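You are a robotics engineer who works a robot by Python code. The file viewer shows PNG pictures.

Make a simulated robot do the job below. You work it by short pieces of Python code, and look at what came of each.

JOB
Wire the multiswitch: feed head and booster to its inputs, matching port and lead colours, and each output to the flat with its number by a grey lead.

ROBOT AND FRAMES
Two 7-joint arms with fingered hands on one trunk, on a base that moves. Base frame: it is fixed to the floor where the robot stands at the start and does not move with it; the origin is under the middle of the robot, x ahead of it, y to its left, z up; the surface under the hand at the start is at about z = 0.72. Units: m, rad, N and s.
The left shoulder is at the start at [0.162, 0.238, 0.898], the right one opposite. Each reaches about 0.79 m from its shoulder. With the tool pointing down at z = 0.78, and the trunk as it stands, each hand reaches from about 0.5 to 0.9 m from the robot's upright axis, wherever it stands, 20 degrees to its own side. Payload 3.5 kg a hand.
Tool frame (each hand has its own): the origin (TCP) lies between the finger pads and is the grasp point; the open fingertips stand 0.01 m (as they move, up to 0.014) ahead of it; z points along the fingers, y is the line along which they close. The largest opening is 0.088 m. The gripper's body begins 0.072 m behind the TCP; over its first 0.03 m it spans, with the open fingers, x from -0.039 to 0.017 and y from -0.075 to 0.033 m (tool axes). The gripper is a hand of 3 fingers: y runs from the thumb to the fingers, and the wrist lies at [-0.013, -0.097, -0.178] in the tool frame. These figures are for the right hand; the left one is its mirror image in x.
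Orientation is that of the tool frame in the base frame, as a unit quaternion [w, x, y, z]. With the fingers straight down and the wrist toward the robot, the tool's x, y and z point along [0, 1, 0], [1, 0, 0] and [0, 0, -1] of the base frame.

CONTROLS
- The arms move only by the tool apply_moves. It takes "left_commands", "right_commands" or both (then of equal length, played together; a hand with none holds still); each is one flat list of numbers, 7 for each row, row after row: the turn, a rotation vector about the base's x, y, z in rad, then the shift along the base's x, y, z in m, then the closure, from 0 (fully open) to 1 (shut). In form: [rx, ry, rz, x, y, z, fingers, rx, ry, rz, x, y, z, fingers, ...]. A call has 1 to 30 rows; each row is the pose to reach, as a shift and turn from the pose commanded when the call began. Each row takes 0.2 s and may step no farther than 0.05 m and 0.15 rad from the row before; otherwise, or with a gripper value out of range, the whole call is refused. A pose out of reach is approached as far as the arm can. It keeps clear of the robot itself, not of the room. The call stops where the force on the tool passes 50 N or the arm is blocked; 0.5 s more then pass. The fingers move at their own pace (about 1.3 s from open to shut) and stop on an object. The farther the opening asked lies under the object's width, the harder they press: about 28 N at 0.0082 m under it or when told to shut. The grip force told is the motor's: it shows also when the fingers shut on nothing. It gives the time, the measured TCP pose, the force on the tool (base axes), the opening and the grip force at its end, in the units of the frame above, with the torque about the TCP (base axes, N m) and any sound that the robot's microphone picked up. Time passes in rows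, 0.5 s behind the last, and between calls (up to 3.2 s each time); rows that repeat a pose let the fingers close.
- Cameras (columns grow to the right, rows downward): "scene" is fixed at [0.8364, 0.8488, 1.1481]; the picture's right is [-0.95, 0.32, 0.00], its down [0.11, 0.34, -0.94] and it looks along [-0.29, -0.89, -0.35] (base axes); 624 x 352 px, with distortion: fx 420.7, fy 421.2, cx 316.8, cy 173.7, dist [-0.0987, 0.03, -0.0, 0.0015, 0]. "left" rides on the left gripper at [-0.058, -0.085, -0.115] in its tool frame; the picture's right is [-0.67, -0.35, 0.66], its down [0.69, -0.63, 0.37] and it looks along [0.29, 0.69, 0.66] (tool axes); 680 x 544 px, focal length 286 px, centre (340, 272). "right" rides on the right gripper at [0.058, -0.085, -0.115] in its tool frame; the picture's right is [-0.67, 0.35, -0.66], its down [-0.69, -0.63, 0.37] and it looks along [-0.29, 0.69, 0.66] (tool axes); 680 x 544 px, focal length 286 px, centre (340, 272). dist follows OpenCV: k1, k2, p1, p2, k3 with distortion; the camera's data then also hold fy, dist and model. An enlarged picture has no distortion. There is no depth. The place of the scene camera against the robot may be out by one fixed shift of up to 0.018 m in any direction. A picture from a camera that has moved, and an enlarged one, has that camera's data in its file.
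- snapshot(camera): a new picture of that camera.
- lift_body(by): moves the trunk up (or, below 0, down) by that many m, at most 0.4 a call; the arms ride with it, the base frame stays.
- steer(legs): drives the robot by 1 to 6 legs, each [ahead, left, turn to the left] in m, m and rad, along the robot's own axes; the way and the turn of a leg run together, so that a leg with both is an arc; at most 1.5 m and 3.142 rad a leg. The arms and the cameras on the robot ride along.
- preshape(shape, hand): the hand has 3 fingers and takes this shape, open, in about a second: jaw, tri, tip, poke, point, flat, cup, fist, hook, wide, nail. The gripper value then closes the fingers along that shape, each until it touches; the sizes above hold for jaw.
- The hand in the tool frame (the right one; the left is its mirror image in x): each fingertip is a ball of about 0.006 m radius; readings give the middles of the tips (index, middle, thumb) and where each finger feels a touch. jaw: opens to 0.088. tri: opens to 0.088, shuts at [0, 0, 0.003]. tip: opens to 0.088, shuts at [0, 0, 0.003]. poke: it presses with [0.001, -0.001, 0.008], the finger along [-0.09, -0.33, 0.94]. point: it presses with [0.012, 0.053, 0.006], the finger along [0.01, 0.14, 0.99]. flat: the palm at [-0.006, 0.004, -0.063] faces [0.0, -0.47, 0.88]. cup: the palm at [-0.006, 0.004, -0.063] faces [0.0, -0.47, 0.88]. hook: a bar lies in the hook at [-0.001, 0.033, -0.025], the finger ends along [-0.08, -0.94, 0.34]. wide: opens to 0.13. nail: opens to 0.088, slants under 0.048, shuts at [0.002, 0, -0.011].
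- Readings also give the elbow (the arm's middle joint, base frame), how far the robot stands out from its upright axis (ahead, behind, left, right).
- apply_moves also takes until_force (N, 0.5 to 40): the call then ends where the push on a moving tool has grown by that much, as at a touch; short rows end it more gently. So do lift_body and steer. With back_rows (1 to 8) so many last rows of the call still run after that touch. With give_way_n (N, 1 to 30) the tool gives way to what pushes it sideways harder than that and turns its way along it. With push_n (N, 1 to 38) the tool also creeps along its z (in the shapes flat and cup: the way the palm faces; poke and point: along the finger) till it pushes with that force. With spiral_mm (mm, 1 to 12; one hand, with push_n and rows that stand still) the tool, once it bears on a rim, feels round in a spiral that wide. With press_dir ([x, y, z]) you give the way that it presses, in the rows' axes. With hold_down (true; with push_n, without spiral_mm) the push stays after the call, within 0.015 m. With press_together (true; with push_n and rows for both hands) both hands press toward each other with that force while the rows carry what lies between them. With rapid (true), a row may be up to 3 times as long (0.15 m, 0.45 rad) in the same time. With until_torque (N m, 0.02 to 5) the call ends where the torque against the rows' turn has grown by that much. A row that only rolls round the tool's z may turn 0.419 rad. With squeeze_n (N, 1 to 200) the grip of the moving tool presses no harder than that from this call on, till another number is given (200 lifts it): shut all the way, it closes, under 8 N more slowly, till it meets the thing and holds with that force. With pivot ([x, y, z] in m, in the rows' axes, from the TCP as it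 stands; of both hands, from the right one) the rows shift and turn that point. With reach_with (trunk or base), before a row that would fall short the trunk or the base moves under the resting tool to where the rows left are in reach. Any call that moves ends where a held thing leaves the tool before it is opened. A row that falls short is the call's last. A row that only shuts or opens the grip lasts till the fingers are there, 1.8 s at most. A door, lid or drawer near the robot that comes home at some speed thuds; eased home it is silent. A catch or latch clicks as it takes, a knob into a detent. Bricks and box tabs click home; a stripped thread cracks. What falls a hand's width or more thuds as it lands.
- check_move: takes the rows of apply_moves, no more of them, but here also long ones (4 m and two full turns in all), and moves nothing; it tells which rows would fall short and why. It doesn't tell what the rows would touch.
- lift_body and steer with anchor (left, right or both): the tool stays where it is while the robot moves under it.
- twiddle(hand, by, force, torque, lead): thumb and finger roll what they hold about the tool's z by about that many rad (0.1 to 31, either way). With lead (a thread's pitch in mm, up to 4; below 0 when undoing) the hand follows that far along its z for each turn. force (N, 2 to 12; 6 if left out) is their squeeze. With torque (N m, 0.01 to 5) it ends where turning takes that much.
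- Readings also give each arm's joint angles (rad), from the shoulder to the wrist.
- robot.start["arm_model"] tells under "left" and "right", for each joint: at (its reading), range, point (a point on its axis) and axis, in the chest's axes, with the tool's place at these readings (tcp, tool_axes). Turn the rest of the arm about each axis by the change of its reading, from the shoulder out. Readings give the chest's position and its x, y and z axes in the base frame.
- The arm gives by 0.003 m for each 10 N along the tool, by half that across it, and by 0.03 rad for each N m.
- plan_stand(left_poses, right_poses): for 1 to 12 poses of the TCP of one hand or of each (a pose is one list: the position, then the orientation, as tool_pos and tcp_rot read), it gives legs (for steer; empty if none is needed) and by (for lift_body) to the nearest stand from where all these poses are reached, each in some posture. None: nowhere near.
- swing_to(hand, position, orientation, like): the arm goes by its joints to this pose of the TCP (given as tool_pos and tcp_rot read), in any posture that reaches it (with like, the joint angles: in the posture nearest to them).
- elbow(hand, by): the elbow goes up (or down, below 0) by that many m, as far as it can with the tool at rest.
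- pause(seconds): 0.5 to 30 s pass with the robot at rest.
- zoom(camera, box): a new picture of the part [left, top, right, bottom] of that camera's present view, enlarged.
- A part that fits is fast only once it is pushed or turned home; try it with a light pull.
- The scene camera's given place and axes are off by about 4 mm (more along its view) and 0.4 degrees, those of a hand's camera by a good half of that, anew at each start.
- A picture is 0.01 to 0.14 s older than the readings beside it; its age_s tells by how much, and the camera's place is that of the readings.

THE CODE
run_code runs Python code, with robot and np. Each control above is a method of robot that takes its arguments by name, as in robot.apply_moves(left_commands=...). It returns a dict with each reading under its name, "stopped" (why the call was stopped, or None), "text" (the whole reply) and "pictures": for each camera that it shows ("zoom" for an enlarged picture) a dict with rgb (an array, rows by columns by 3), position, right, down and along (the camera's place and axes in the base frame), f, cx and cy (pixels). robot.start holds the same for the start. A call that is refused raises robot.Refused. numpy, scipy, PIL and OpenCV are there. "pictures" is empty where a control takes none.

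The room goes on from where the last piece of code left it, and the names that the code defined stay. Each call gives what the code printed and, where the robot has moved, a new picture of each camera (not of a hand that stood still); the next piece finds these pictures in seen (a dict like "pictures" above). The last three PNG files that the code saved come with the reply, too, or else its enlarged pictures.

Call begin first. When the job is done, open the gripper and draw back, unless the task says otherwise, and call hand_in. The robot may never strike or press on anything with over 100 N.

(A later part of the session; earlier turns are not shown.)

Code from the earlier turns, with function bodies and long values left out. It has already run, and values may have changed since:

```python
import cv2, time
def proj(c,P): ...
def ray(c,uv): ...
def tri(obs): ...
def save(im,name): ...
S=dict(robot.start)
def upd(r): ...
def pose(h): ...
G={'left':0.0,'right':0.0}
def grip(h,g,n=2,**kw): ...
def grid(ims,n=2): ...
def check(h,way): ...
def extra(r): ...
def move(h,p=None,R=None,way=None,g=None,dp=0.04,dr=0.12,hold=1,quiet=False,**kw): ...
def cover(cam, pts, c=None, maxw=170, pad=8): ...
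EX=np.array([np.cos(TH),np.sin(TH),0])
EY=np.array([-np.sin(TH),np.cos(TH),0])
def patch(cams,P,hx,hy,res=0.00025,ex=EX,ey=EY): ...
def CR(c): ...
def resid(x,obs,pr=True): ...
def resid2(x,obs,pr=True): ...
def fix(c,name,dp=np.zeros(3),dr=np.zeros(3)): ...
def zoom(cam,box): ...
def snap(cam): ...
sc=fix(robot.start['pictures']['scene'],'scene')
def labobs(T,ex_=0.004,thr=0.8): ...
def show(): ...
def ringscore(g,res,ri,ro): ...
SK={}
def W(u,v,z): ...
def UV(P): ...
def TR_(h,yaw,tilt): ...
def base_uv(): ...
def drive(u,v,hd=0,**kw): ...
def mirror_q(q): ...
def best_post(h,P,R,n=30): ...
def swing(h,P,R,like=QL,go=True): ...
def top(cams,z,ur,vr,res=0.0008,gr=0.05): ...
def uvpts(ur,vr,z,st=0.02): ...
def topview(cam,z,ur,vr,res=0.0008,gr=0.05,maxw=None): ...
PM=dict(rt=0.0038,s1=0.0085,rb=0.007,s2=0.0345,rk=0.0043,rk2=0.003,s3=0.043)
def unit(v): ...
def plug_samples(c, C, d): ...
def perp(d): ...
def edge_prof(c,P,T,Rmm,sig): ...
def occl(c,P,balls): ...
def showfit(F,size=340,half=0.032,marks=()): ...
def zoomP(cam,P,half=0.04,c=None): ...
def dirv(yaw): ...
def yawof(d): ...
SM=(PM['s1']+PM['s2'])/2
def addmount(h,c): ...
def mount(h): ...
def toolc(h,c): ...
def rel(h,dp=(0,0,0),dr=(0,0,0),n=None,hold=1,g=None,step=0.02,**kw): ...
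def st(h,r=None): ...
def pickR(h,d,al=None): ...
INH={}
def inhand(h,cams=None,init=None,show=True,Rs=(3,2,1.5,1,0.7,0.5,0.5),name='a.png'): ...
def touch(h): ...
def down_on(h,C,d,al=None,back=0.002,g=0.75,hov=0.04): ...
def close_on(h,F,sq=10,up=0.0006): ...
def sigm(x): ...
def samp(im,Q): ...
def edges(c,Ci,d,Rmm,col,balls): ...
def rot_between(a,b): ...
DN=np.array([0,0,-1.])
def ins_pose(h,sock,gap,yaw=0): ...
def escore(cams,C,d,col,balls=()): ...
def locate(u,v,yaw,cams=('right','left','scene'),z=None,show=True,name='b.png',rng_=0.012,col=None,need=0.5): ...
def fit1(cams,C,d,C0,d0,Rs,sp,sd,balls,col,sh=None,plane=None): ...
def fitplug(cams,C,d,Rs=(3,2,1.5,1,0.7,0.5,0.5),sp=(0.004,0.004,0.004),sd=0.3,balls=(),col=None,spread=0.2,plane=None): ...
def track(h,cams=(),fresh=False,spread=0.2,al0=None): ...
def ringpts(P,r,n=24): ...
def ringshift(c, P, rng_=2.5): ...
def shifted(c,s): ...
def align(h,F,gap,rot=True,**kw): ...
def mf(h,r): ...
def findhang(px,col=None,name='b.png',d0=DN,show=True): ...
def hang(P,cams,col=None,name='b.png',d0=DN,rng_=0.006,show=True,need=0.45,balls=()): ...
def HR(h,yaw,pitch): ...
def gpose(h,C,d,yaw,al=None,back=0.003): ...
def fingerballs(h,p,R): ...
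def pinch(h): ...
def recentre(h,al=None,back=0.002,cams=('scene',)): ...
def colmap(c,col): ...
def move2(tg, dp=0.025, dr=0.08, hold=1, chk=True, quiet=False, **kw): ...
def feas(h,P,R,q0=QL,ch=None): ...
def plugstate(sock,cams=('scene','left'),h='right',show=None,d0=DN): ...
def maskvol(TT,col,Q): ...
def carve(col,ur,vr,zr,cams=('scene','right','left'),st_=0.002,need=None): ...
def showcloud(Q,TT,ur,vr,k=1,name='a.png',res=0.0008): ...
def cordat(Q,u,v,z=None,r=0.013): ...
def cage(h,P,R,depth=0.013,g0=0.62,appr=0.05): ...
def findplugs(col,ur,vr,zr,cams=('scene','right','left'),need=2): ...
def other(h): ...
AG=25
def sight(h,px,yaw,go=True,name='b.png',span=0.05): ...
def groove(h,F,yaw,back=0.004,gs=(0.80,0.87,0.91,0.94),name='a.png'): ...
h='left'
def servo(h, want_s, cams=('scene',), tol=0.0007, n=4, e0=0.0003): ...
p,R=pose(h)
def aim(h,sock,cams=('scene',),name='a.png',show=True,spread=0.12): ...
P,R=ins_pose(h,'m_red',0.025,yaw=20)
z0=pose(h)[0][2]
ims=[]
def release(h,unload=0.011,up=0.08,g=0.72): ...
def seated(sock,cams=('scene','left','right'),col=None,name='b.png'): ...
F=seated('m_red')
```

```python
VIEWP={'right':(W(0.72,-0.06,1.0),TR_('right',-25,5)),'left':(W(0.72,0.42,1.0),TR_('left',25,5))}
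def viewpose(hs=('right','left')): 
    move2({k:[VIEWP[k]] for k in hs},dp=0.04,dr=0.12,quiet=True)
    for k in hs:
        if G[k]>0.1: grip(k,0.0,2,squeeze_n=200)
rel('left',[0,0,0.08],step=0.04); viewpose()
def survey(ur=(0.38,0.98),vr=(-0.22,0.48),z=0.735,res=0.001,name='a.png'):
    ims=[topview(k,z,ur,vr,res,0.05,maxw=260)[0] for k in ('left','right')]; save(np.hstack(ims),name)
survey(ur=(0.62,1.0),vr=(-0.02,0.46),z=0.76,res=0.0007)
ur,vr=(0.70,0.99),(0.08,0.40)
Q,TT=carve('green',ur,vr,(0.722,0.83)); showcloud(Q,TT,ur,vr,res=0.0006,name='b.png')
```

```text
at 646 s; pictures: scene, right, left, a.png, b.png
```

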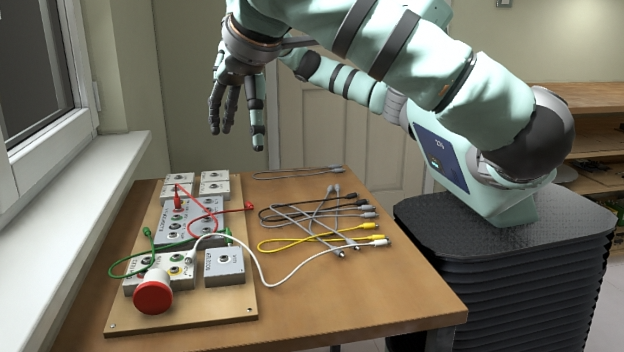

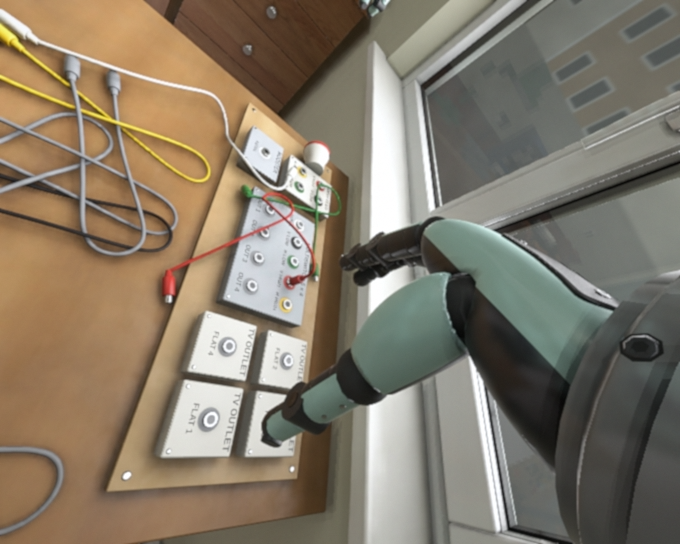

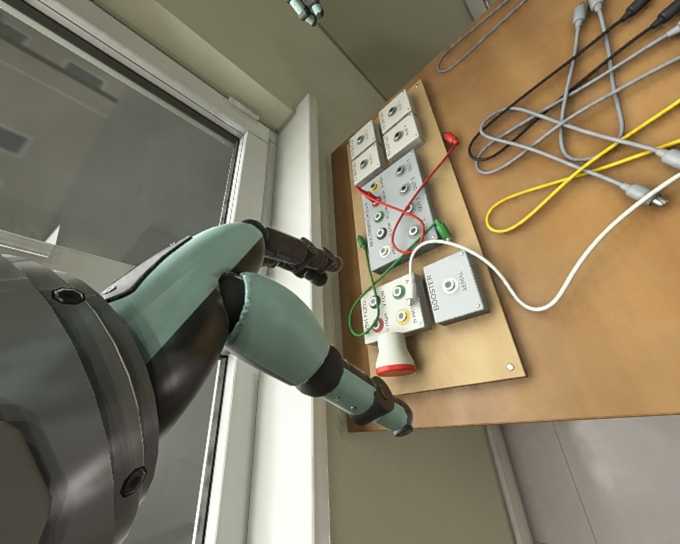

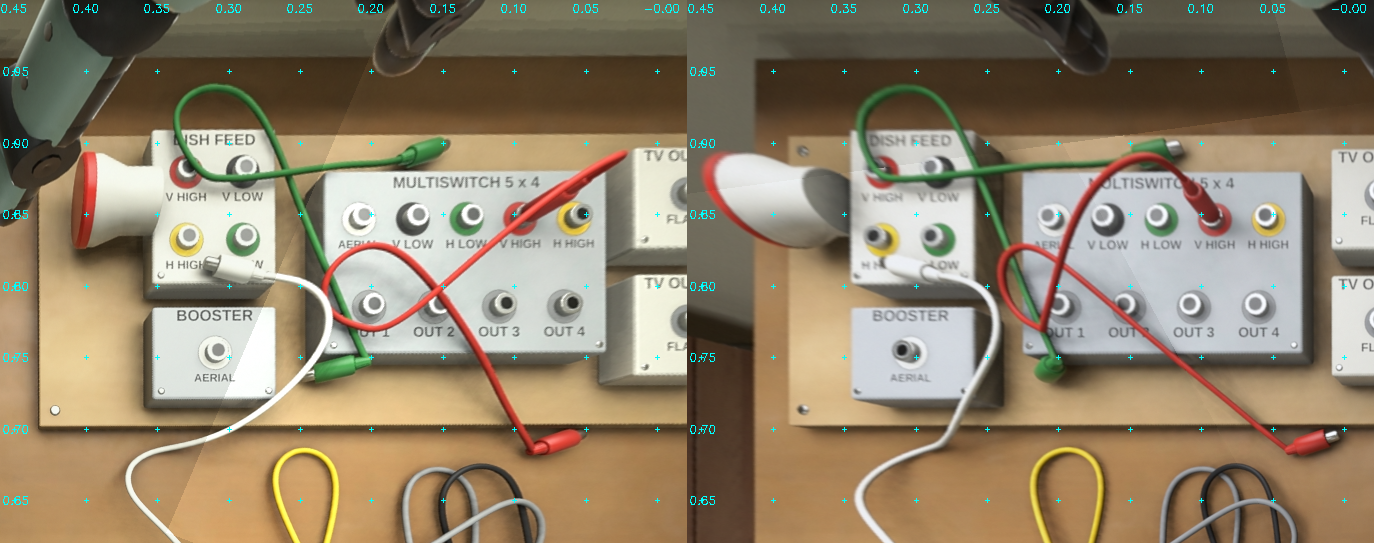

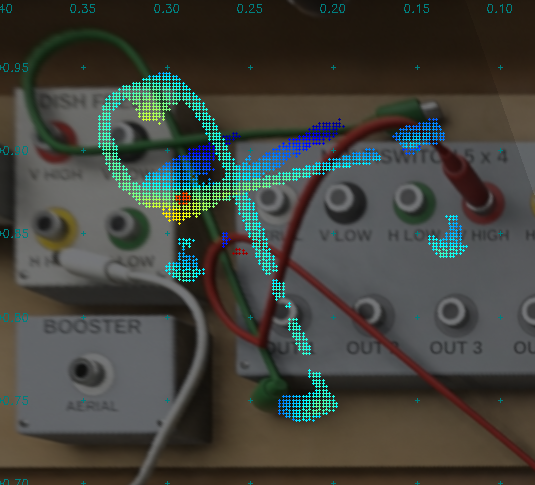

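```python
def trace(Q,start,dirn,step=0.01,n=70,r=0.009):
    P,t=np.array(start,float),unit(dirn); out=[]
    for i in range(n):
        d=Q-P; al=d@t; N=Q[(np.abs(al)<0.005)&(np.linalg.norm(d-np.outer(al,t),axis=1)<r)]
        if len(N)>=2:
            m=N.mean(0); P2=m-t*((m-P)@t); miss=0
            if out: t=unit(0.35*t+0.65*unit(P2-out[-1]))
            P=P2
        else:
            miss=miss+1 if i else 1
            if miss>3: out=out[:-3]; break
        out.append(P); P=P+t*step
    return np.array(out)
ur,vr=(0.66,0.92),(0.0,0.28)
Qr,TT=carve('red',ur,vr,(0.722,0.85)); showcloud(Qr,TT,ur,vr,res=0.0006,name='b.png')
P,t=cordat(Qr,0.70,0.07); t=t*np.sign(t@EX); L=trace(Qr,P,t)
for i in range(0,len(L),2): print(i,UV(L[i]).round(3),end='; ')
```

```text
cord [0.7017 0.0659 0.7358] [ 0.62  0.78 -0.  ] 221
0 [0.702 0.066 0.735]; 2 [0.715 0.081 0.739]; 4 [0.728 0.095 0.745]; 6 [0.74  0.109 0.752]; 8 [0.753 0.123 0.758]; 10 [0.766 0.137 0.764]; 12 [0.779 0.152 0.769]; 14 [0.792 0.167 0.772]; 16 [0.804 0.182 0.776]; 18 [0.817 0.198 0.775]; 20 [0.819 0.219 0.772]; 22 [0.806 0.238 0.768];
at 646 s; pictures: b.png
```

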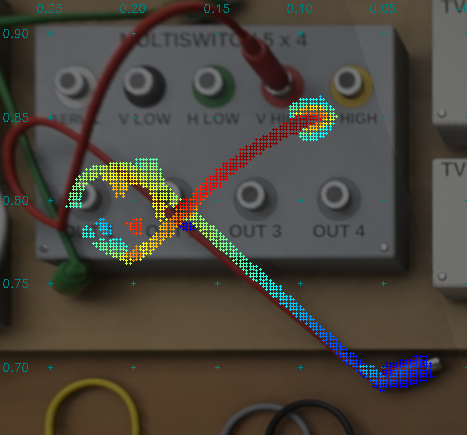

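```python
def cage(h,P,R,depth=0.018,g0=0.68,appr=0.05,floor=None,sq=6):
    if abs(G[h]-g0)>0.01: grip(h,g0,2,squeeze_n=200)
    T=P+R[:,2]*depth
    if floor is not None and T[2]<floor+0.0105: T=T-R[:,2]*(floor+0.0105-T[2])/(-R[2,2])
    print('depth',((T-P)@R[:,2]*1000).round(1))
    move2({h:[(T-R[:,2]*appr,R)]},dp=0.04,dr=0.12,quiet=True); upd(robot.pause(seconds=0.5))
    r=move(h,T,R,dp=0.012,until_force=3,quiet=True)
    if r['stopped']: 
        assert r['err']<0.005,'blocked'
        rel(h,-R[:,2]*0.001)
    grip(h,0.85,2); r=grip(h,1.0,2,squeeze_n=sq); upd(robot.pause(seconds=0.5)); st(h,r)
def yaw_for(h,t):
    a=np.degrees(np.arctan2(t@EY,t@EX)); return (a+90)%180-90
h='right'; P=L[4]; t=unit(L[5]-L[3]); print(yaw_for(h,t))
cage(h,P,TR_(h,yaw_for(h,t)-3,3),floor=0.732)
ims=[zoomP(k,P,0.045)['rgb'][:350] for k in ('right','scene')]
move2({h:[(W(0.715,0.08,0.79),None),(W(0.66,0.02,0.86),HR(h,15,15)),(W(0.64,-0.01,0.875),HR(h,-15,45))]},dp=0.012); st(h)
ims+=[zoomP(k,pose(h)[0]-[0,0,0.02],0.06)['rgb'][:350] for k in ('right','scene')]
save(grid(ims),'a.png')
```

```text
47.61699563504365
depth 2.8
right [0.728  0.0946 0.7439] F [0.6, -0.5, 0.8] T [-0.03, -0.02, -0.01] w 0.0001 ff 6.3 tips [0.0088, 0.0033, 0.0038] [0.0, -0.0048, 0.0028]  
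right [ 0.6385 -0.011   0.8733] err 0.0025 0.2 F [0.0, -0.6, -0.4] q [ 0.88  1.18 -0.04  2.04 -1.22  0.95  2.19]
right [ 0.6385 -0.011   0.8733] F [0.0, -0.6, -0.4] T [-0.02, -0.03, -0.01] w 0.0001 ff 6.2 tips [0.0081, 0.0014, 0.0035] [0.0, -0.0048, 0.0028]
at 662 s; pictures: scene, right, a.png
```

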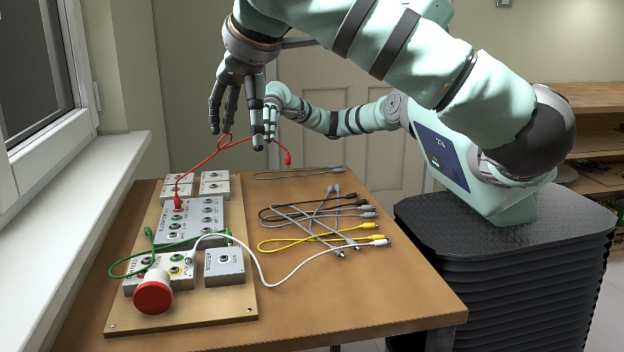

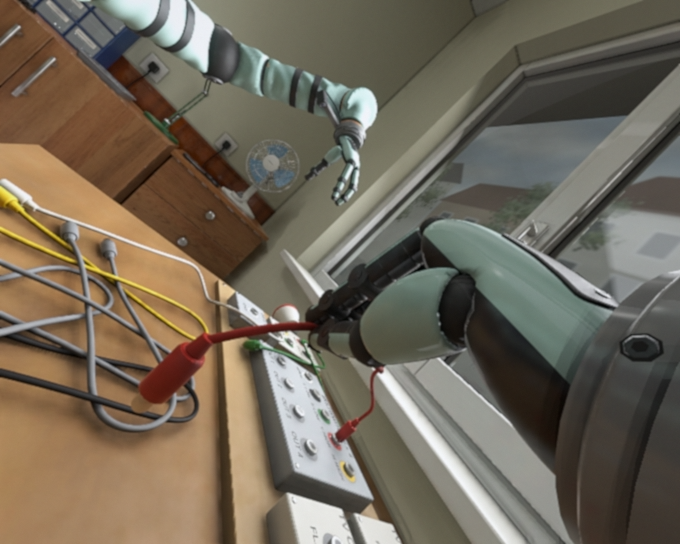

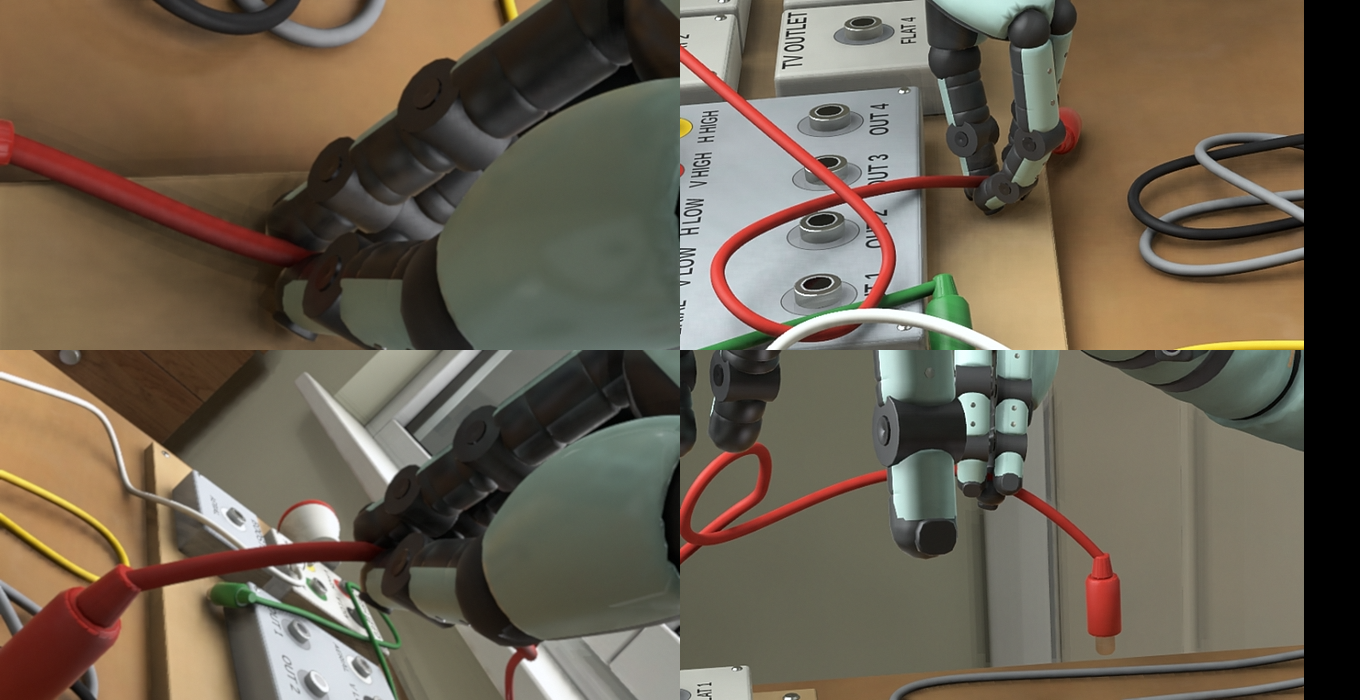

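```python
ur,vr=(0.84,0.98),(0.20,0.37)
Qg,TT=carve('green',ur,vr,(0.74,0.79),cams=('scene','left')); showcloud(Qg,TT,ur,vr,res=0.0004,name='b.png')
P,t=cordat(Qg,0.922,0.283,0.758); 
cl=snap('left'); print(UV(tri([(sc,(114,277)),(cl,(352,310))])[0]))
save(grid([zoomP('scene',P,0.06)['rgb'],zoomP('left',P,0.06)['rgb'][100:450]]),'a.png')
R=TR_('left',20,30); print(check('left',[(P-R[:,2]*0.06,R),(P+R[:,2]*0.015,R)]))
```

```text
cord [0.9239 0.2795 0.758 ] [ 0.82  0.57 -0.06] 340
[0.9503 0.2762 0.7292]
every row is in reach
left fingertips at the last pose, as now bent (base frame): [[0.962, 0.132, 0.738], [0.975, 0.133, 0.746], [0.944, 0.229, 0.744]]
at 663 s; pictures: scene, b.png, a.png
```

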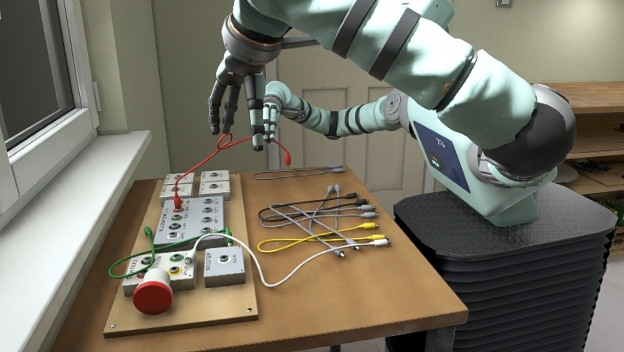

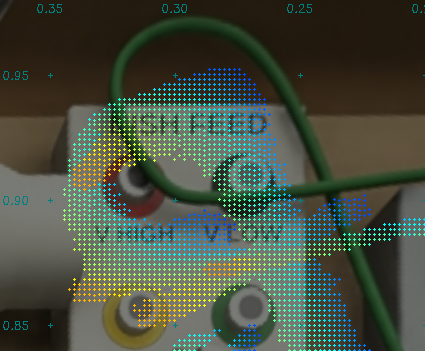

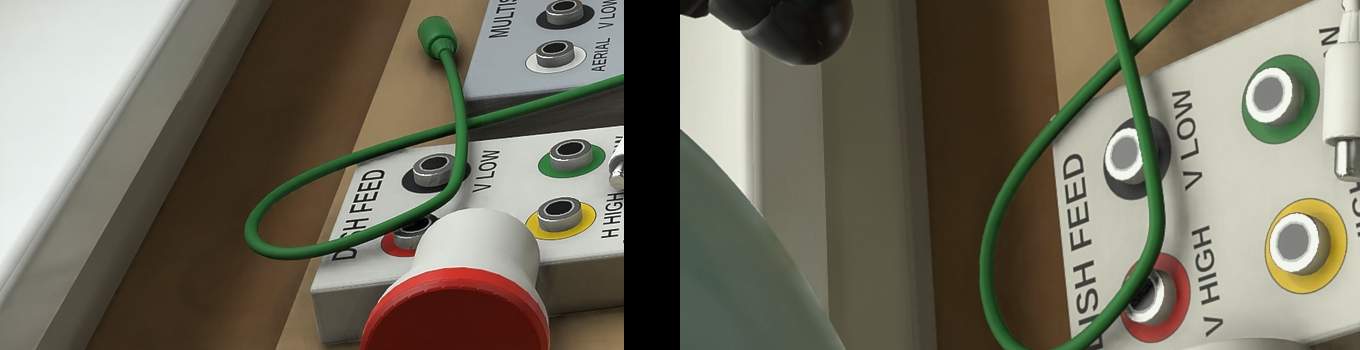

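```python
h='left'; P=W(0.926,0.284,0.758); R=TR_(h,22,32)
move2({h:[(W(0.82,0.30,0.90),R)]},dp=0.04,dr=0.12,quiet=True)
cage(h,P,R,depth=0.012,g0=0.72)
ims=[zoomP(k,P,0.045)['rgb'] for k in ('left','scene')]; ims[0]=ims[0][100:450]
move2({h:[(W(0.885,0.275,0.80),None),(W(0.83,0.27,0.90),TR_(h,20,20))]},dp=0.012,quiet=True); st(h)
ims+=[zoomP(k,pose(h)[0]-[0,0,0.01],0.05)['rgb'] for k in ('left','scene')]; ims[2]=ims[2][100:450]
save(grid(ims),'a.png')
```

```text
depth 12.0
left [0.9322 0.2851 0.7498] F [0.8, 0.0, -0.4] T [0.01, 0.02, -0.01] w 0.0 ff 5.5 tips [-0.0069, 0.0032, 0.003] [-0.0005, -0.0026, 0.0018]  
left [0.8305 0.2707 0.8983] F [0.5, -0.4, -0.3] T [0.01, 0.01, 0.02] w 0.0 ff 2.8 tips [-0.0077, 0.0031, 0.0028] [-0.0001, -0.0037, 0.0026]
at 680 s; pictures: scene, left, a.png
```

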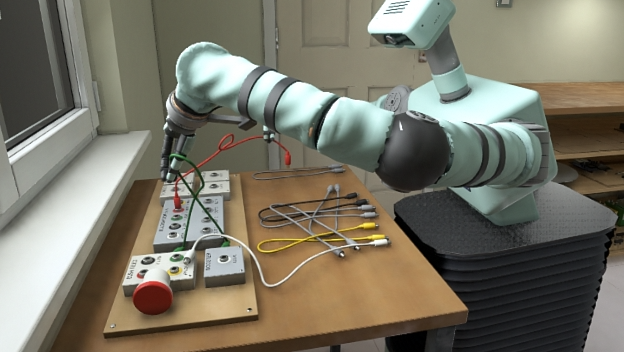

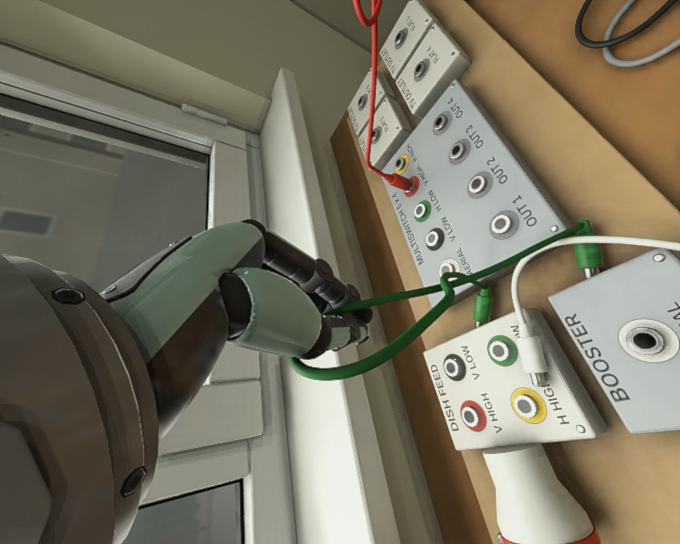

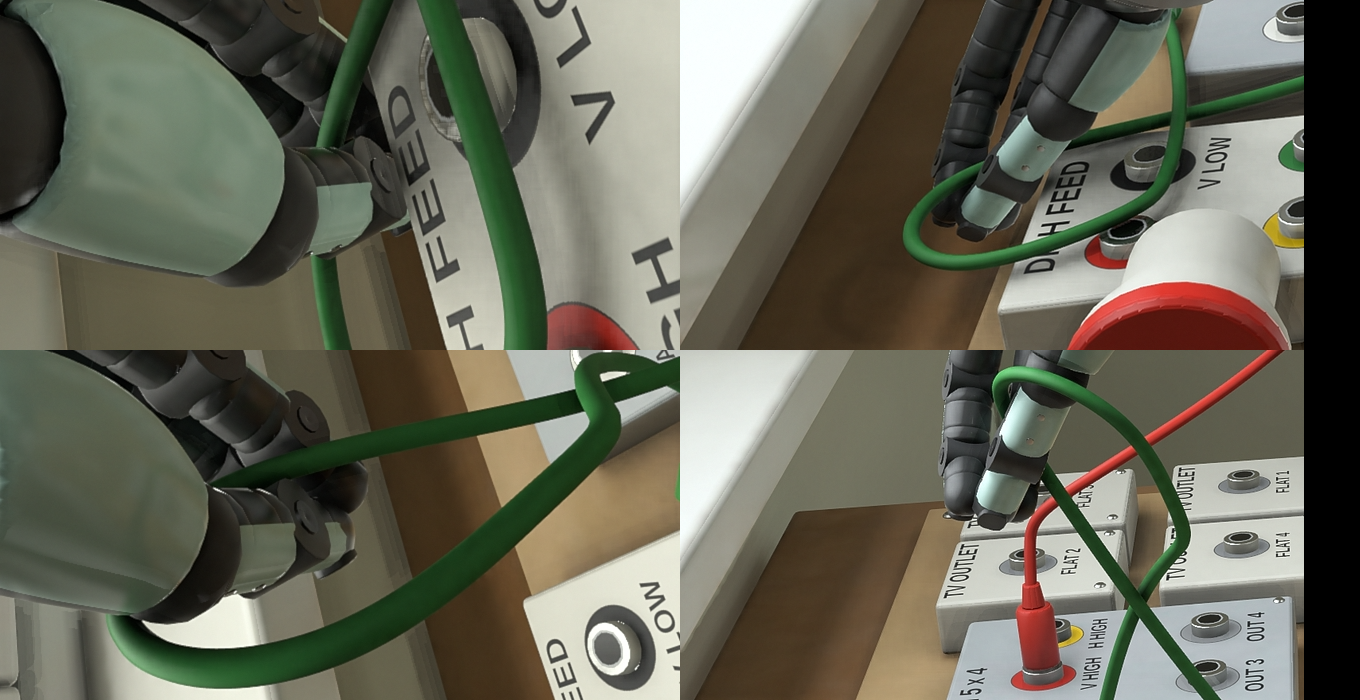

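```python
move2({h:[(W(0.79,0.23,0.98),HR(h,15,15)),(W(0.77,0.23,1.10),HR(h,15,40))]},dp=0.012,quiet=True); upd(robot.pause(seconds=1.5)); st(h)
```

```text
left [0.7693 0.2296 1.1009] F [0.0, -0.8, -0.8] T [-0.02, 0.0, 0.03] w 0.0 ff 2.9 tips [-0.0069, 0.0025, 0.0032] [-0.0001, -0.0037, 0.0026]
at 686 s; pictures: scene, left
```

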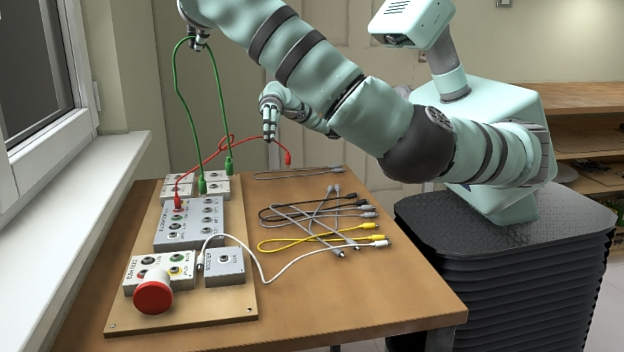

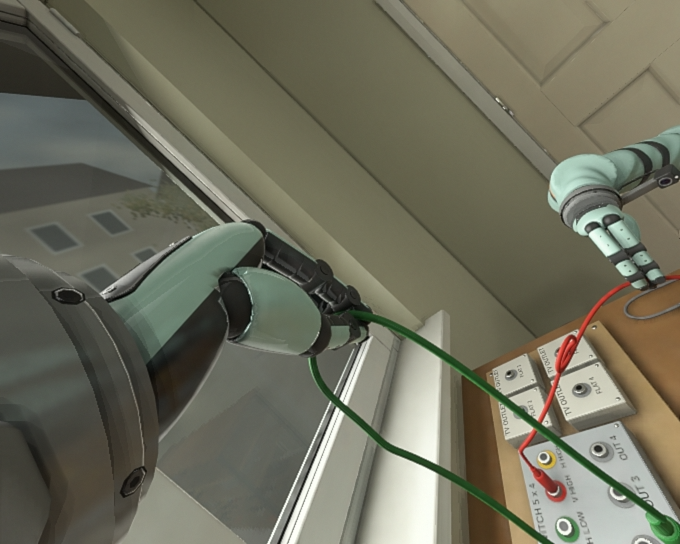

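```python
move2({h:[(W(0.64,0.33,1.10),HR(h,30,25)),(W(0.51,0.385,1.04),HR(h,40,0))]},dp=0.015,quiet=True); upd(robot.pause(seconds=1.5))
i1=zoom('scene',[200,150,520,330])['rgb']
move2({h:[(W(0.51,0.385,1.00),None),(W(0.55,0.39,0.95),None),(W(0.61,0.40,0.87),None),(W(0.65,0.405,0.80),None),(W(0.665,0.41,0.76),None)]},dp=0.012,quiet=True); st(h)
save(np.vstack([i1,zoom('scene',[200,170,520,350])['rgb']]),'a.png')
```

```text
left [0.6653 0.4089 0.758 ] F [0.5, -0.7, 0.6] T [0.01, -0.01, 0.03] w 0.0 ff 3.4 tips [-0.0081, 0.0018, 0.0042] [-0.0008, -0.0033, 0.003]
at 703 s; pictures: scene, left, a.png
```

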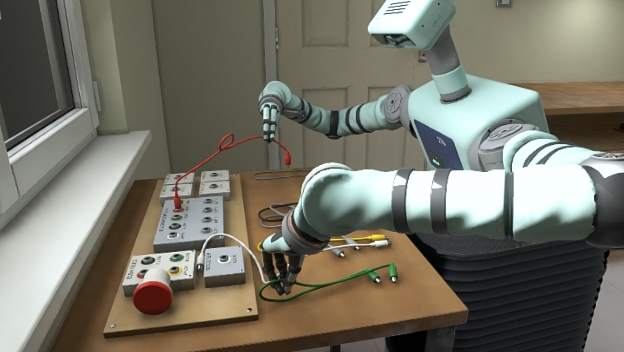

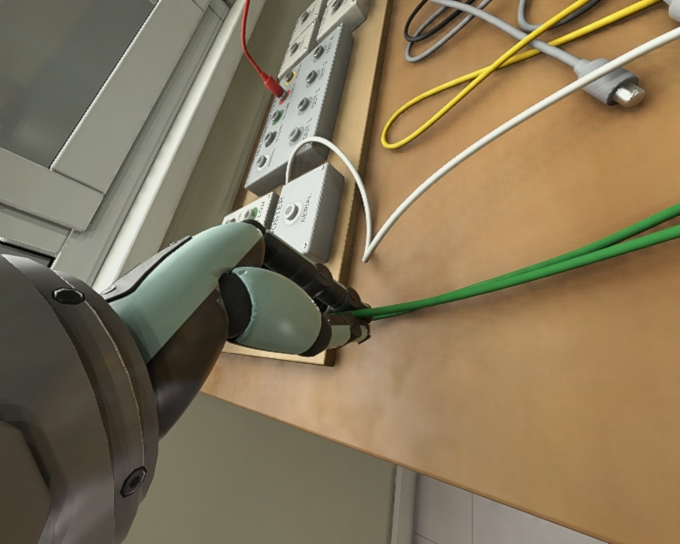

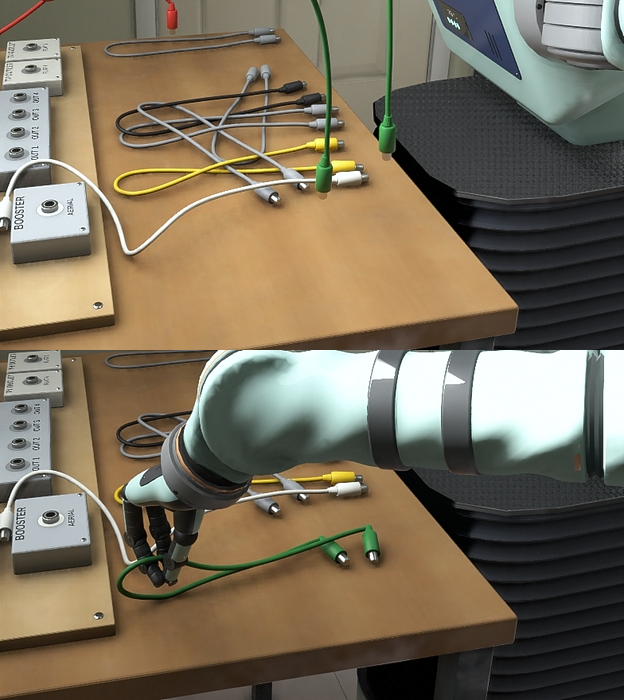

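```python
grip(h,0.6,2,squeeze_n=200); rel(h,[0,0,0.10],step=0.02)
move2({'left':[(W(0.58,0.28,0.90),TR_('left',15,20))],'right':[(W(0.72,0.07,0.875),HR('right',-15,50))]},dp=0.02,quiet=True); upd(robot.pause(seconds=1.5))
COL='red'
def autopx(hold,col=None,du=(-0.13,0.13),dz=(-0.40,-0.02),n=2):
    # matched filter for hanging plugs in the scene picture, on the vertical plane through the holder
    col=col or COL; p,_=pose(hold); ex=np.array([0,0,1.]); ey=unit(np.cross([0,0,1.],sc['position']-p))*-1
    ctr=p+[0,0,(dz[0]+dz[1])/2]+ey*(du[0]+du[1])/2; hz=(dz[1]-dz[0])/2; hy=(du[1]-du[0])/2; res=0.001
    T=cover('scene',[ctr+ex*a+ey*b for a in np.linspace(-hz,hz,12) for b in np.linspace(-hy,hy,8)],maxw=208)
    im=patch(T,ctr,hz,hy,res,ex,ey); m=colmap({'rgb':im},col)
    K=np.zeros((41,27),np.float32); K[9:31,8:19]=1/242; K[9:31,:4]=-0.5/88; K[9:31,23:]=-0.5/88
    s=cv2.filter2D(m,-1,K); out=[]
    for k in range(n):
        i,j=np.unravel_index(s.argmax(),s.shape); P=ctr+ex*(hz-i*res)+ey*(hy-j*res); out.append((proj(sc,P),float(s[i,j]))); s[max(0,i-25):i+25,max(0,j-14):j+14]=-9
    print([(o[0].round(0).tolist(),round(o[1],2)) for o in out]); return out
def bootgrab(h,F,yaw,name='a.png',al=None):
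    al=al or AG
    P,R=gpose(h,F['C'],F['d'],yaw,al=al,back=0.040-SM); fw=unit(R[:,2]*[1,1,0])
    if abs(G[h]-0.62)>0.03: grip(h,0.62,2,squeeze_n=200)
    move2({h:[(P-fw*0.04,R),(P,R)]},dp=0.015,quiet=True); upd(robot.pause(seconds=0.7))
    INH[h]=(R.T@(F['C']-P),R.T@F['d'])
    servo(h,0.040,tol=0.002,n=2); grip(h,0.80,2); upd(robot.pause(seconds=0.7)); servo(h,0.040,tol=0.0012,n=3)
    for g in (0.88,0.94,1.0): grip(h,g,2,squeeze_n=6)
    upd(robot.pause(seconds=1)); return held(h,name=name)
def held(h,cams=None,name='a.png',show=True):
    c0=snap(h); p,R=toolc(h,c0)
    F=hang(p+R@INH[h][0],('scene',h)+tuple(cams or ()),d0=R@INH[h][1],rng_=0.003,need=0.25,balls=fingerballs(h,p,R),show=False)
    p=p-c0['right']*F['sh'][1,0]-c0['down']*F['sh'][1,1]
    Ct,dt=R.T@(F['C']-p),R.T@F['d']; INH[h]=(Ct,dt); sx=1 if h=='right' else -1; b=Ct-dt*(Ct[2]-0.003)/dt[2]
    print('held alpha %.0f side %.0f boot xy'%(np.degrees(np.arctan2(sx*dt[0],dt[2])),np.degrees(dt[1])),(b[:2]*1000).round(1),'s %.1f'%((SM+(Ct[2]-0.003)/dt[2])*1000),'tips',(np.array(S[h+'_fingertips'])[:,:2]*1000).round(0).ravel(),S[h+'_finger_force'])
    if show: save(showfit(F,280,0.04),name)
    return F
px=autopx('right',dz=(-0.14,-0.01),n=1)[0][0]
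h='left'; F=sight(h,px,15)
F=bootgrab(h,F,15)
```

```text
[([256.0, 174.0], 0.99)]
hang [0.6782 0.0787 0.8201] lean [ -1. -16.] [0.7] []
hang [0.6804 0.1173 0.8355] lean [ -1.1 -15.3] [0.6  0.13] [[-1.0, 0.1]]
hang [0.6798 0.1125 0.8326] lean [ -1.4 -23.5] [0.01 0.69] [[0.0, 0.0]]
  off [0.1 0.3 1.8]
hang [0.6794 0.1058 0.8303] lean [ -0.9 -20.8] [0.03 0.61] [[-0.2, -0.0]]
  off [-3.7  6.7  4.3]
hang [0.6789 0.099  0.8284] lean [ 0.  -9.3] [0.04 0.58] [[-0.3, 0.0]]
  off [-4.6  9.4  2.8]
hang [0.6787 0.0923 0.8257] lean [ 0.6 -1.8] [0.04 0.58] [[-0.1, -0.2]]
  off [-4.2  7.3  3.1]
hang [0.6792 0.0939 0.8255] lean [ -1.4 -21.1] [0.69 0.04] [[-0.0, 0.0]]
held alpha 27 side 6 boot xy [ 5.5 -7.5] s 43.3 tips [-6.  2.  7.  3. -0. -2.] 5.6
at 729 s; pictures: scene, right, left, b.png, a.png
```

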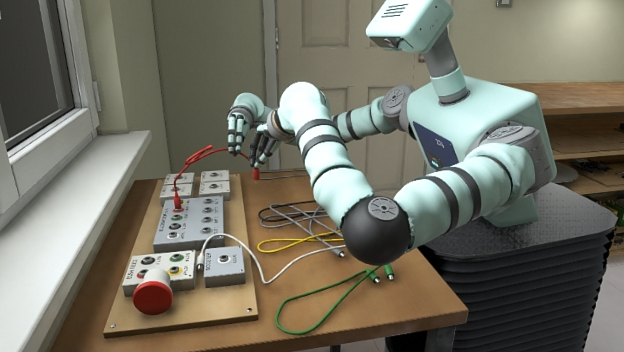

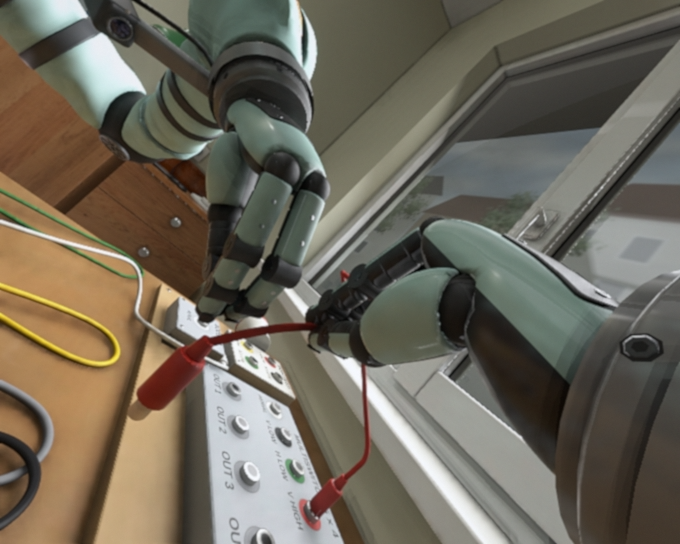

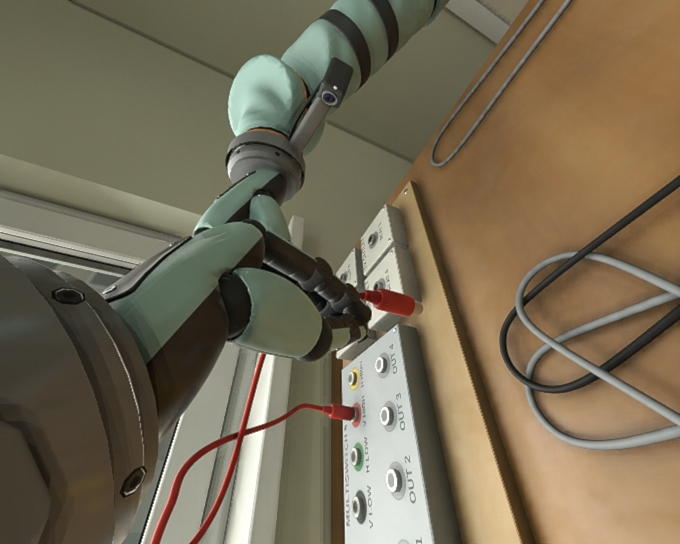

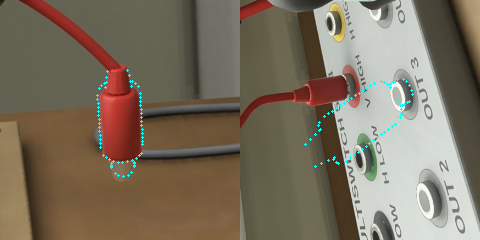

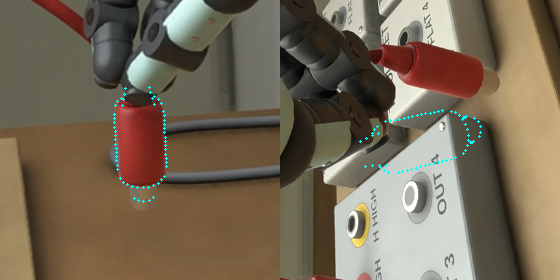

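```python
def good(F,thr=0.4): return (F['q']>thr).sum()>=2
def sight(h,px,yaw,go=True,name='b.png',span=0.05):
    ph,Rh=pose(other(h)); n=unit(np.cross(Rh[:,0],[0,0,1.])); d=ray(sc,px); t0=((ph-sc['position'])@n)/(d@n); P=sc['position']+d*t0
    R=TR_(h,yaw,AG); fw=unit(R[:,2]*[1,1,0])
    if go: move2({h:[(P-fw*0.06+[0,0,0.045],R)]},dp=0.035,dr=0.12,quiet=True); upd(robot.pause(seconds=0.5))
    c0=snap(h); p,Rt=toolc(h,c0); balls=fingerballs(h,p,Rt)
    F=hang(P,('scene',),show=False,need=0.2); d=unit(F['C']-sc['position'])
    cw=[c for c in (zoomP(h,P,0.09,c=c0),zoomP(other(h),P,0.09)) if c is not None]; ts=np.arange(-span,span,0.0015)
    s=[max(escore(cw,F['C']+d*t,dd,COL,balls) for dd in (F['d'],DN)) for t in ts]; P=F['C']+d*ts[int(np.argmax(s))]
    F=hang(P,('scene',h,other(h)),rng_=0.003,d0=F['d'],balls=balls,name=name,need=0.3); assert good(F),'only one view fits'
    return F
def servo(h,want_s,cams=None,tol=0.0007,n=4,e0=0.0003):
    sx=1 if h=='right' else -1; cams=cams or ('scene',other(h))
    for i in range(n):
        c0=snap(h); p,R=toolc(h,c0); Ct,dt=INH[h]
        F=hang(p+R@Ct,(h,)+tuple(cams),d0=R@dt,rng_=0.003,balls=fingerballs(h,p,R),need=0.3,show=False,quiet=True)
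        if not good(F,0.33): save(showfit(F,280,0.04),'c.png'); raise RuntimeError('servo lost the plug %s'%F['q'])
        Ct=R.T@(F['C']-p); dt=R.T@F['d']; nx=unit(np.array([sx,0,0])-dt*dt[0]*sx)
        e=Ct-dt*(want_s-SM)-np.array([0,0,0.003])-nx*e0; print('  off',(e*1000).round(1),F['q'],end=';')
        INH[h]=(Ct,dt)
        if np.linalg.norm(e)<tol: break
        rel(h,R@e); INH[h]=(Ct-e,dt); upd(robot.pause(seconds=0.8))
    print(); return F
def hang(P,cams,col=None,name='b.png',d0=DN,rng_=0.006,show=True,need=0.45,balls=(),quiet=False):
    col=col or COL; cs=[c for c in (zoomP(k,P,0.05) for k in cams) if c is not None]
    o=np.arange(-rng_,rng_+1e-6,0.003); cand=[]
    for a in o:
        for b in o:
            for z in o: Ci=P+[a,b,z]; cand.append((escore(cs,Ci,d0,col,balls),Ci))
    cand.sort(key=lambda x:-x[0]); best=None
    for s,Ci in cand[:2]:
        F=fitplug(cs,Ci,d0,col=col,spread=0.25,balls=balls)
        if best is None or F['score']>best['score']: best=F
    F=best
    if not quiet: print('hang',UV(F['C']),'lean',np.degrees(UV(F['d'])[:2]).round(1),F['q'])
    if show: save(showfit(F,240,0.04),name)
    assert F['q'].max()>need,'poor fit'
    return F
def bootgrab(h,F,yaw,name='a.png',al=None):
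    al=al or AG; dd=unit(F['d']+DN*0.6)
    P,R=gpose(h,F['C'],dd,yaw,al=al,back=0); P=P-F['d']*(0.040-SM); fw=unit(R[:,2]*[1,1,0])
    if abs(G[h]-0.62)>0.03: grip(h,0.62,2,squeeze_n=200)
    move2({h:[(P-fw*0.04,R),(P,R)]},dp=0.015,quiet=True); upd(robot.pause(seconds=0.7))
    INH[h]=(R.T@(F['C']-P),R.T@F['d'])
    servo(h,0.040,tol=0.002,n=2); grip(h,0.80,2); upd(robot.pause(seconds=0.7)); servo(h,0.040,tol=0.0012,n=3)
    for g in (0.88,0.94,1.0): grip(h,g,2,squeeze_n=6)
    upd(robot.pause(seconds=1)); return held(h,(other(h),),name=name)
rel(h,W(-0.04,0.02,0.01)); grip(h,0.62,2,squeeze_n=200)
F=sight(h,px,15)
F=bootgrab(h,F,15)
```

```text
hang [0.6786 0.0788 0.8203] lean [ -0.4 -15.6] [0.69]
hang [0.6778 0.0705 0.8174] lean [-0.4 -0.2] [0.67 0.59 0.63]
  off [0.7 1.  1. ] [0.73 0.64 0.66];
  off [0.6 0.9 0.9] [0.73 0.67 0.71];  off [0.  0.4 0.4] [0.73 0.65 0.7 ];
hang [0.6815 0.0721 0.8172] lean [6.7 9.1] [0.69 0.71 0.67]
held alpha 16 side -7 boot xy [0.1 2.4] s 40.9 tips [-7.  6.  7.  6.  0. -6.] 5.9
at 744 s; pictures: scene, left, b.png, a.png
```

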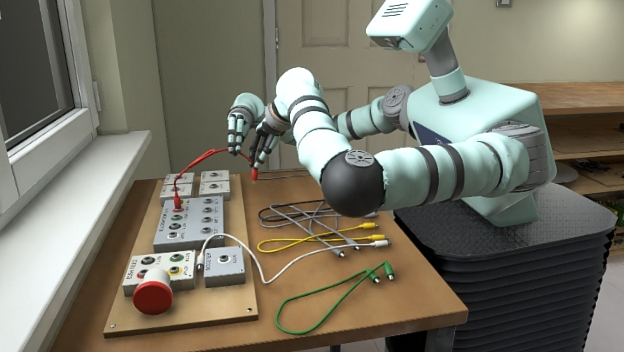

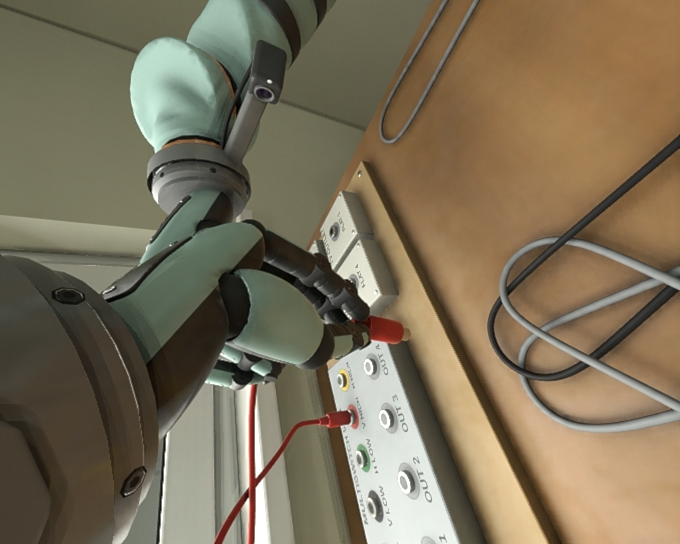

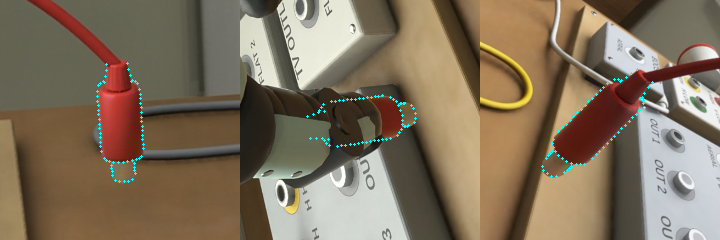

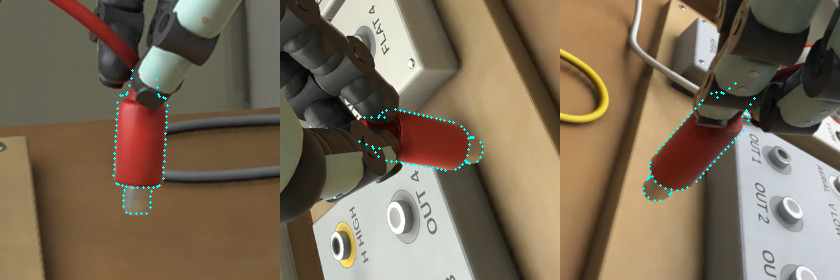

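```python
def letgo(h,back=0.06):
    grip(h,0.55,2,squeeze_n=200); p,R=pose(h); rel(h,-R[:,2]*back,step=0.02)
letgo('right')
P,R=ins_pose(h,'d_red',0.025,yaw=22)
move2({'right':[(W(0.71,-0.04,0.96),TR_('right',-15,10)),(W(0.76,0.03,0.96),TR_('right',-15,10)),(W(0.80,0.08,0.95),TR_('right',-15,10))],
       'left':[(W(0.70,0.16,0.87),R),(W(0.80,0.29,0.87),R),(P,R)]},dp=0.015,quiet=True)
F=aim(h,'d_red',('scene','right'),spread=0.2)
```

```text
t 755.4 tip-sock [ 2.3  0.9 25.4] lean [3.6 1.2] alpha 12 side -7 [-4.1  0.5 22.3] [0.84 0.51 0.77] [99, 23, 22]
at 755 s; pictures: scene, right, left, a.png
```

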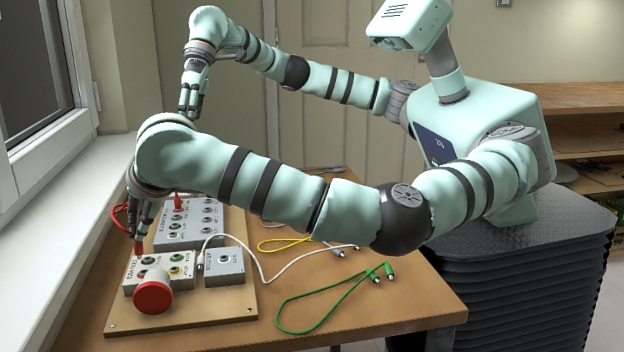

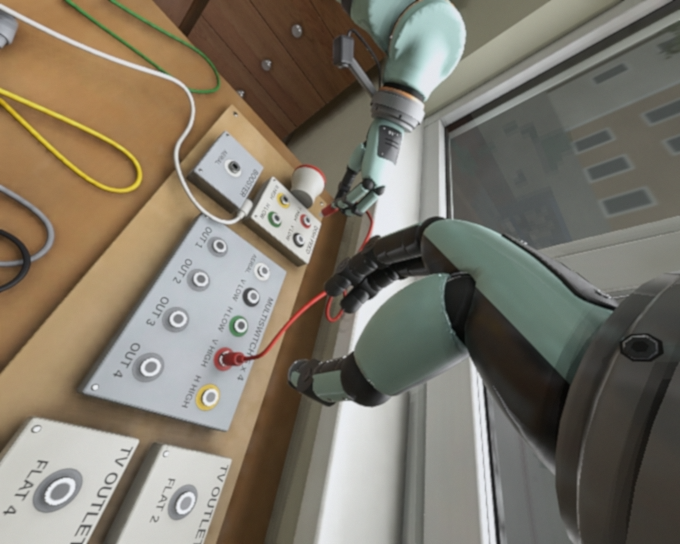

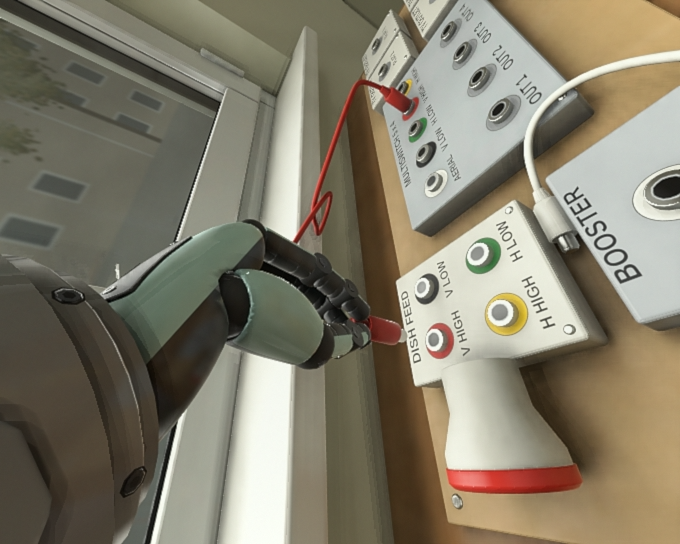

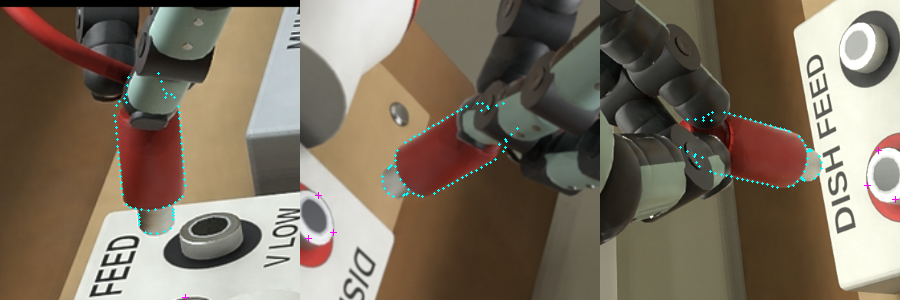

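```python
def tilt(F): return np.degrees(np.arccos(-F['d'][2]))
def insert(h,sock,F=None,cams=None,rel_=True):
    cams=cams or ('scene',other(h))
    if F is None: F=aim(h,sock,cams,show=False,spread=0.2)
    assert good(F,0.35),'aim poor'
    for k in range(4):
        r=align(h,F,0.005 if k==0 or tilt(F)>2.5 else 0.003,rot=tilt(F)>1.5,until_force=4); 
        if r['stopped']: st(h,r); raise RuntimeError('touched while aligning')
        F=aim(h,sock,cams,name='c.png'); assert good(F,0.35),'aim poor'
        if np.hypot(*F['err'][:2])<0.0007 and tilt(F)<3: break
    assert np.hypot(*F['err'][:2])<0.0013
    align(h,F,0.0,rot=False); z0=pose(h)[0][2]; snapd=False; log=[]
    for i in range(16):
        r=rel(h,[0,0,-0.002],hold=2); f=np.array(mf(h,r)); log.append('%.1f:%.0f'%((pose(h)[0][2]-z0)*1000,f[2])+('*' if 'heard' in r['text'] else ''))
        if 'heard' in r['text']: log.append(extra(r))
        snapd|='snap' in r['text']
        if r['stopped'] or np.hypot(f[0],f[1])>6 or f[2]>21 or (snapd and f[2]>13): break
        if not snapd and i in (2,4,7):
            F=aim(h,sock,cams,name='c.png',spread=0)
            if tilt(F)>11 or np.hypot(*F['err'][:2])>0.0025: print(log); raise RuntimeError('plug askew')
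    print(' '.join(log),UV(f).round(1)); assert snapd,'no snap'
    if rel_: release(h); return seated(sock)
F=insert(h,'d_red',F)
```

```text
t 756.6 tip-sock [ 0.8 -0.2  5.4] lean [ 0.5 -0.3] alpha 11 side -7 [-4.2  0.2 21.6] [0.81 0.73 0.74] [99, 18, 17]
t 757.8 tip-sock [-0.  -0.3  3. ] lean [ 0.5 -0.3] alpha 11 side -7 [-4.2  0.2 21.6] [0.84 0.72 0.75] [99, 17, 16]
t 760.5 tip-sock [ 0.2 -0.5 -1.9] lean [ 3.1 -1. ] alpha 9 side -5 [-3.1  0.6 21.7] [0.83 0.72 0.77] [99, 16, 15]
t 761.8 tip-sock [ 0.3 -0.2 -3.4] lean [3.4 0.2] alpha 8 side -6 [-2.9  0.6 20.8] [0.85 0.75 0.76] [99, 14, 13]
-1.3:2 -0.9:3 -2.0:5 -4.3:6 -4.7:8 -6.9:9 -6.9:11 -10.3:9* heard: snap -10.6:12 -11.6:16 [ 2.1  0.4 15.8]
left [0.8804 0.332  0.8748] F [-0.1, 1.3, -0.3] T [-0.02, -0.03, 0.01] w 0.023 ff 0.1 tips [-0.0075, 0.0182, 0.0038] [0.0004, -0.0186, 0.0025]  
hang [0.8818 0.329  0.7741] lean [-0.   0.1] [0.71 0.64 0.66]
d_red gap -0.1
at 775 s; pictures: scene, left, c.png, b.png
```

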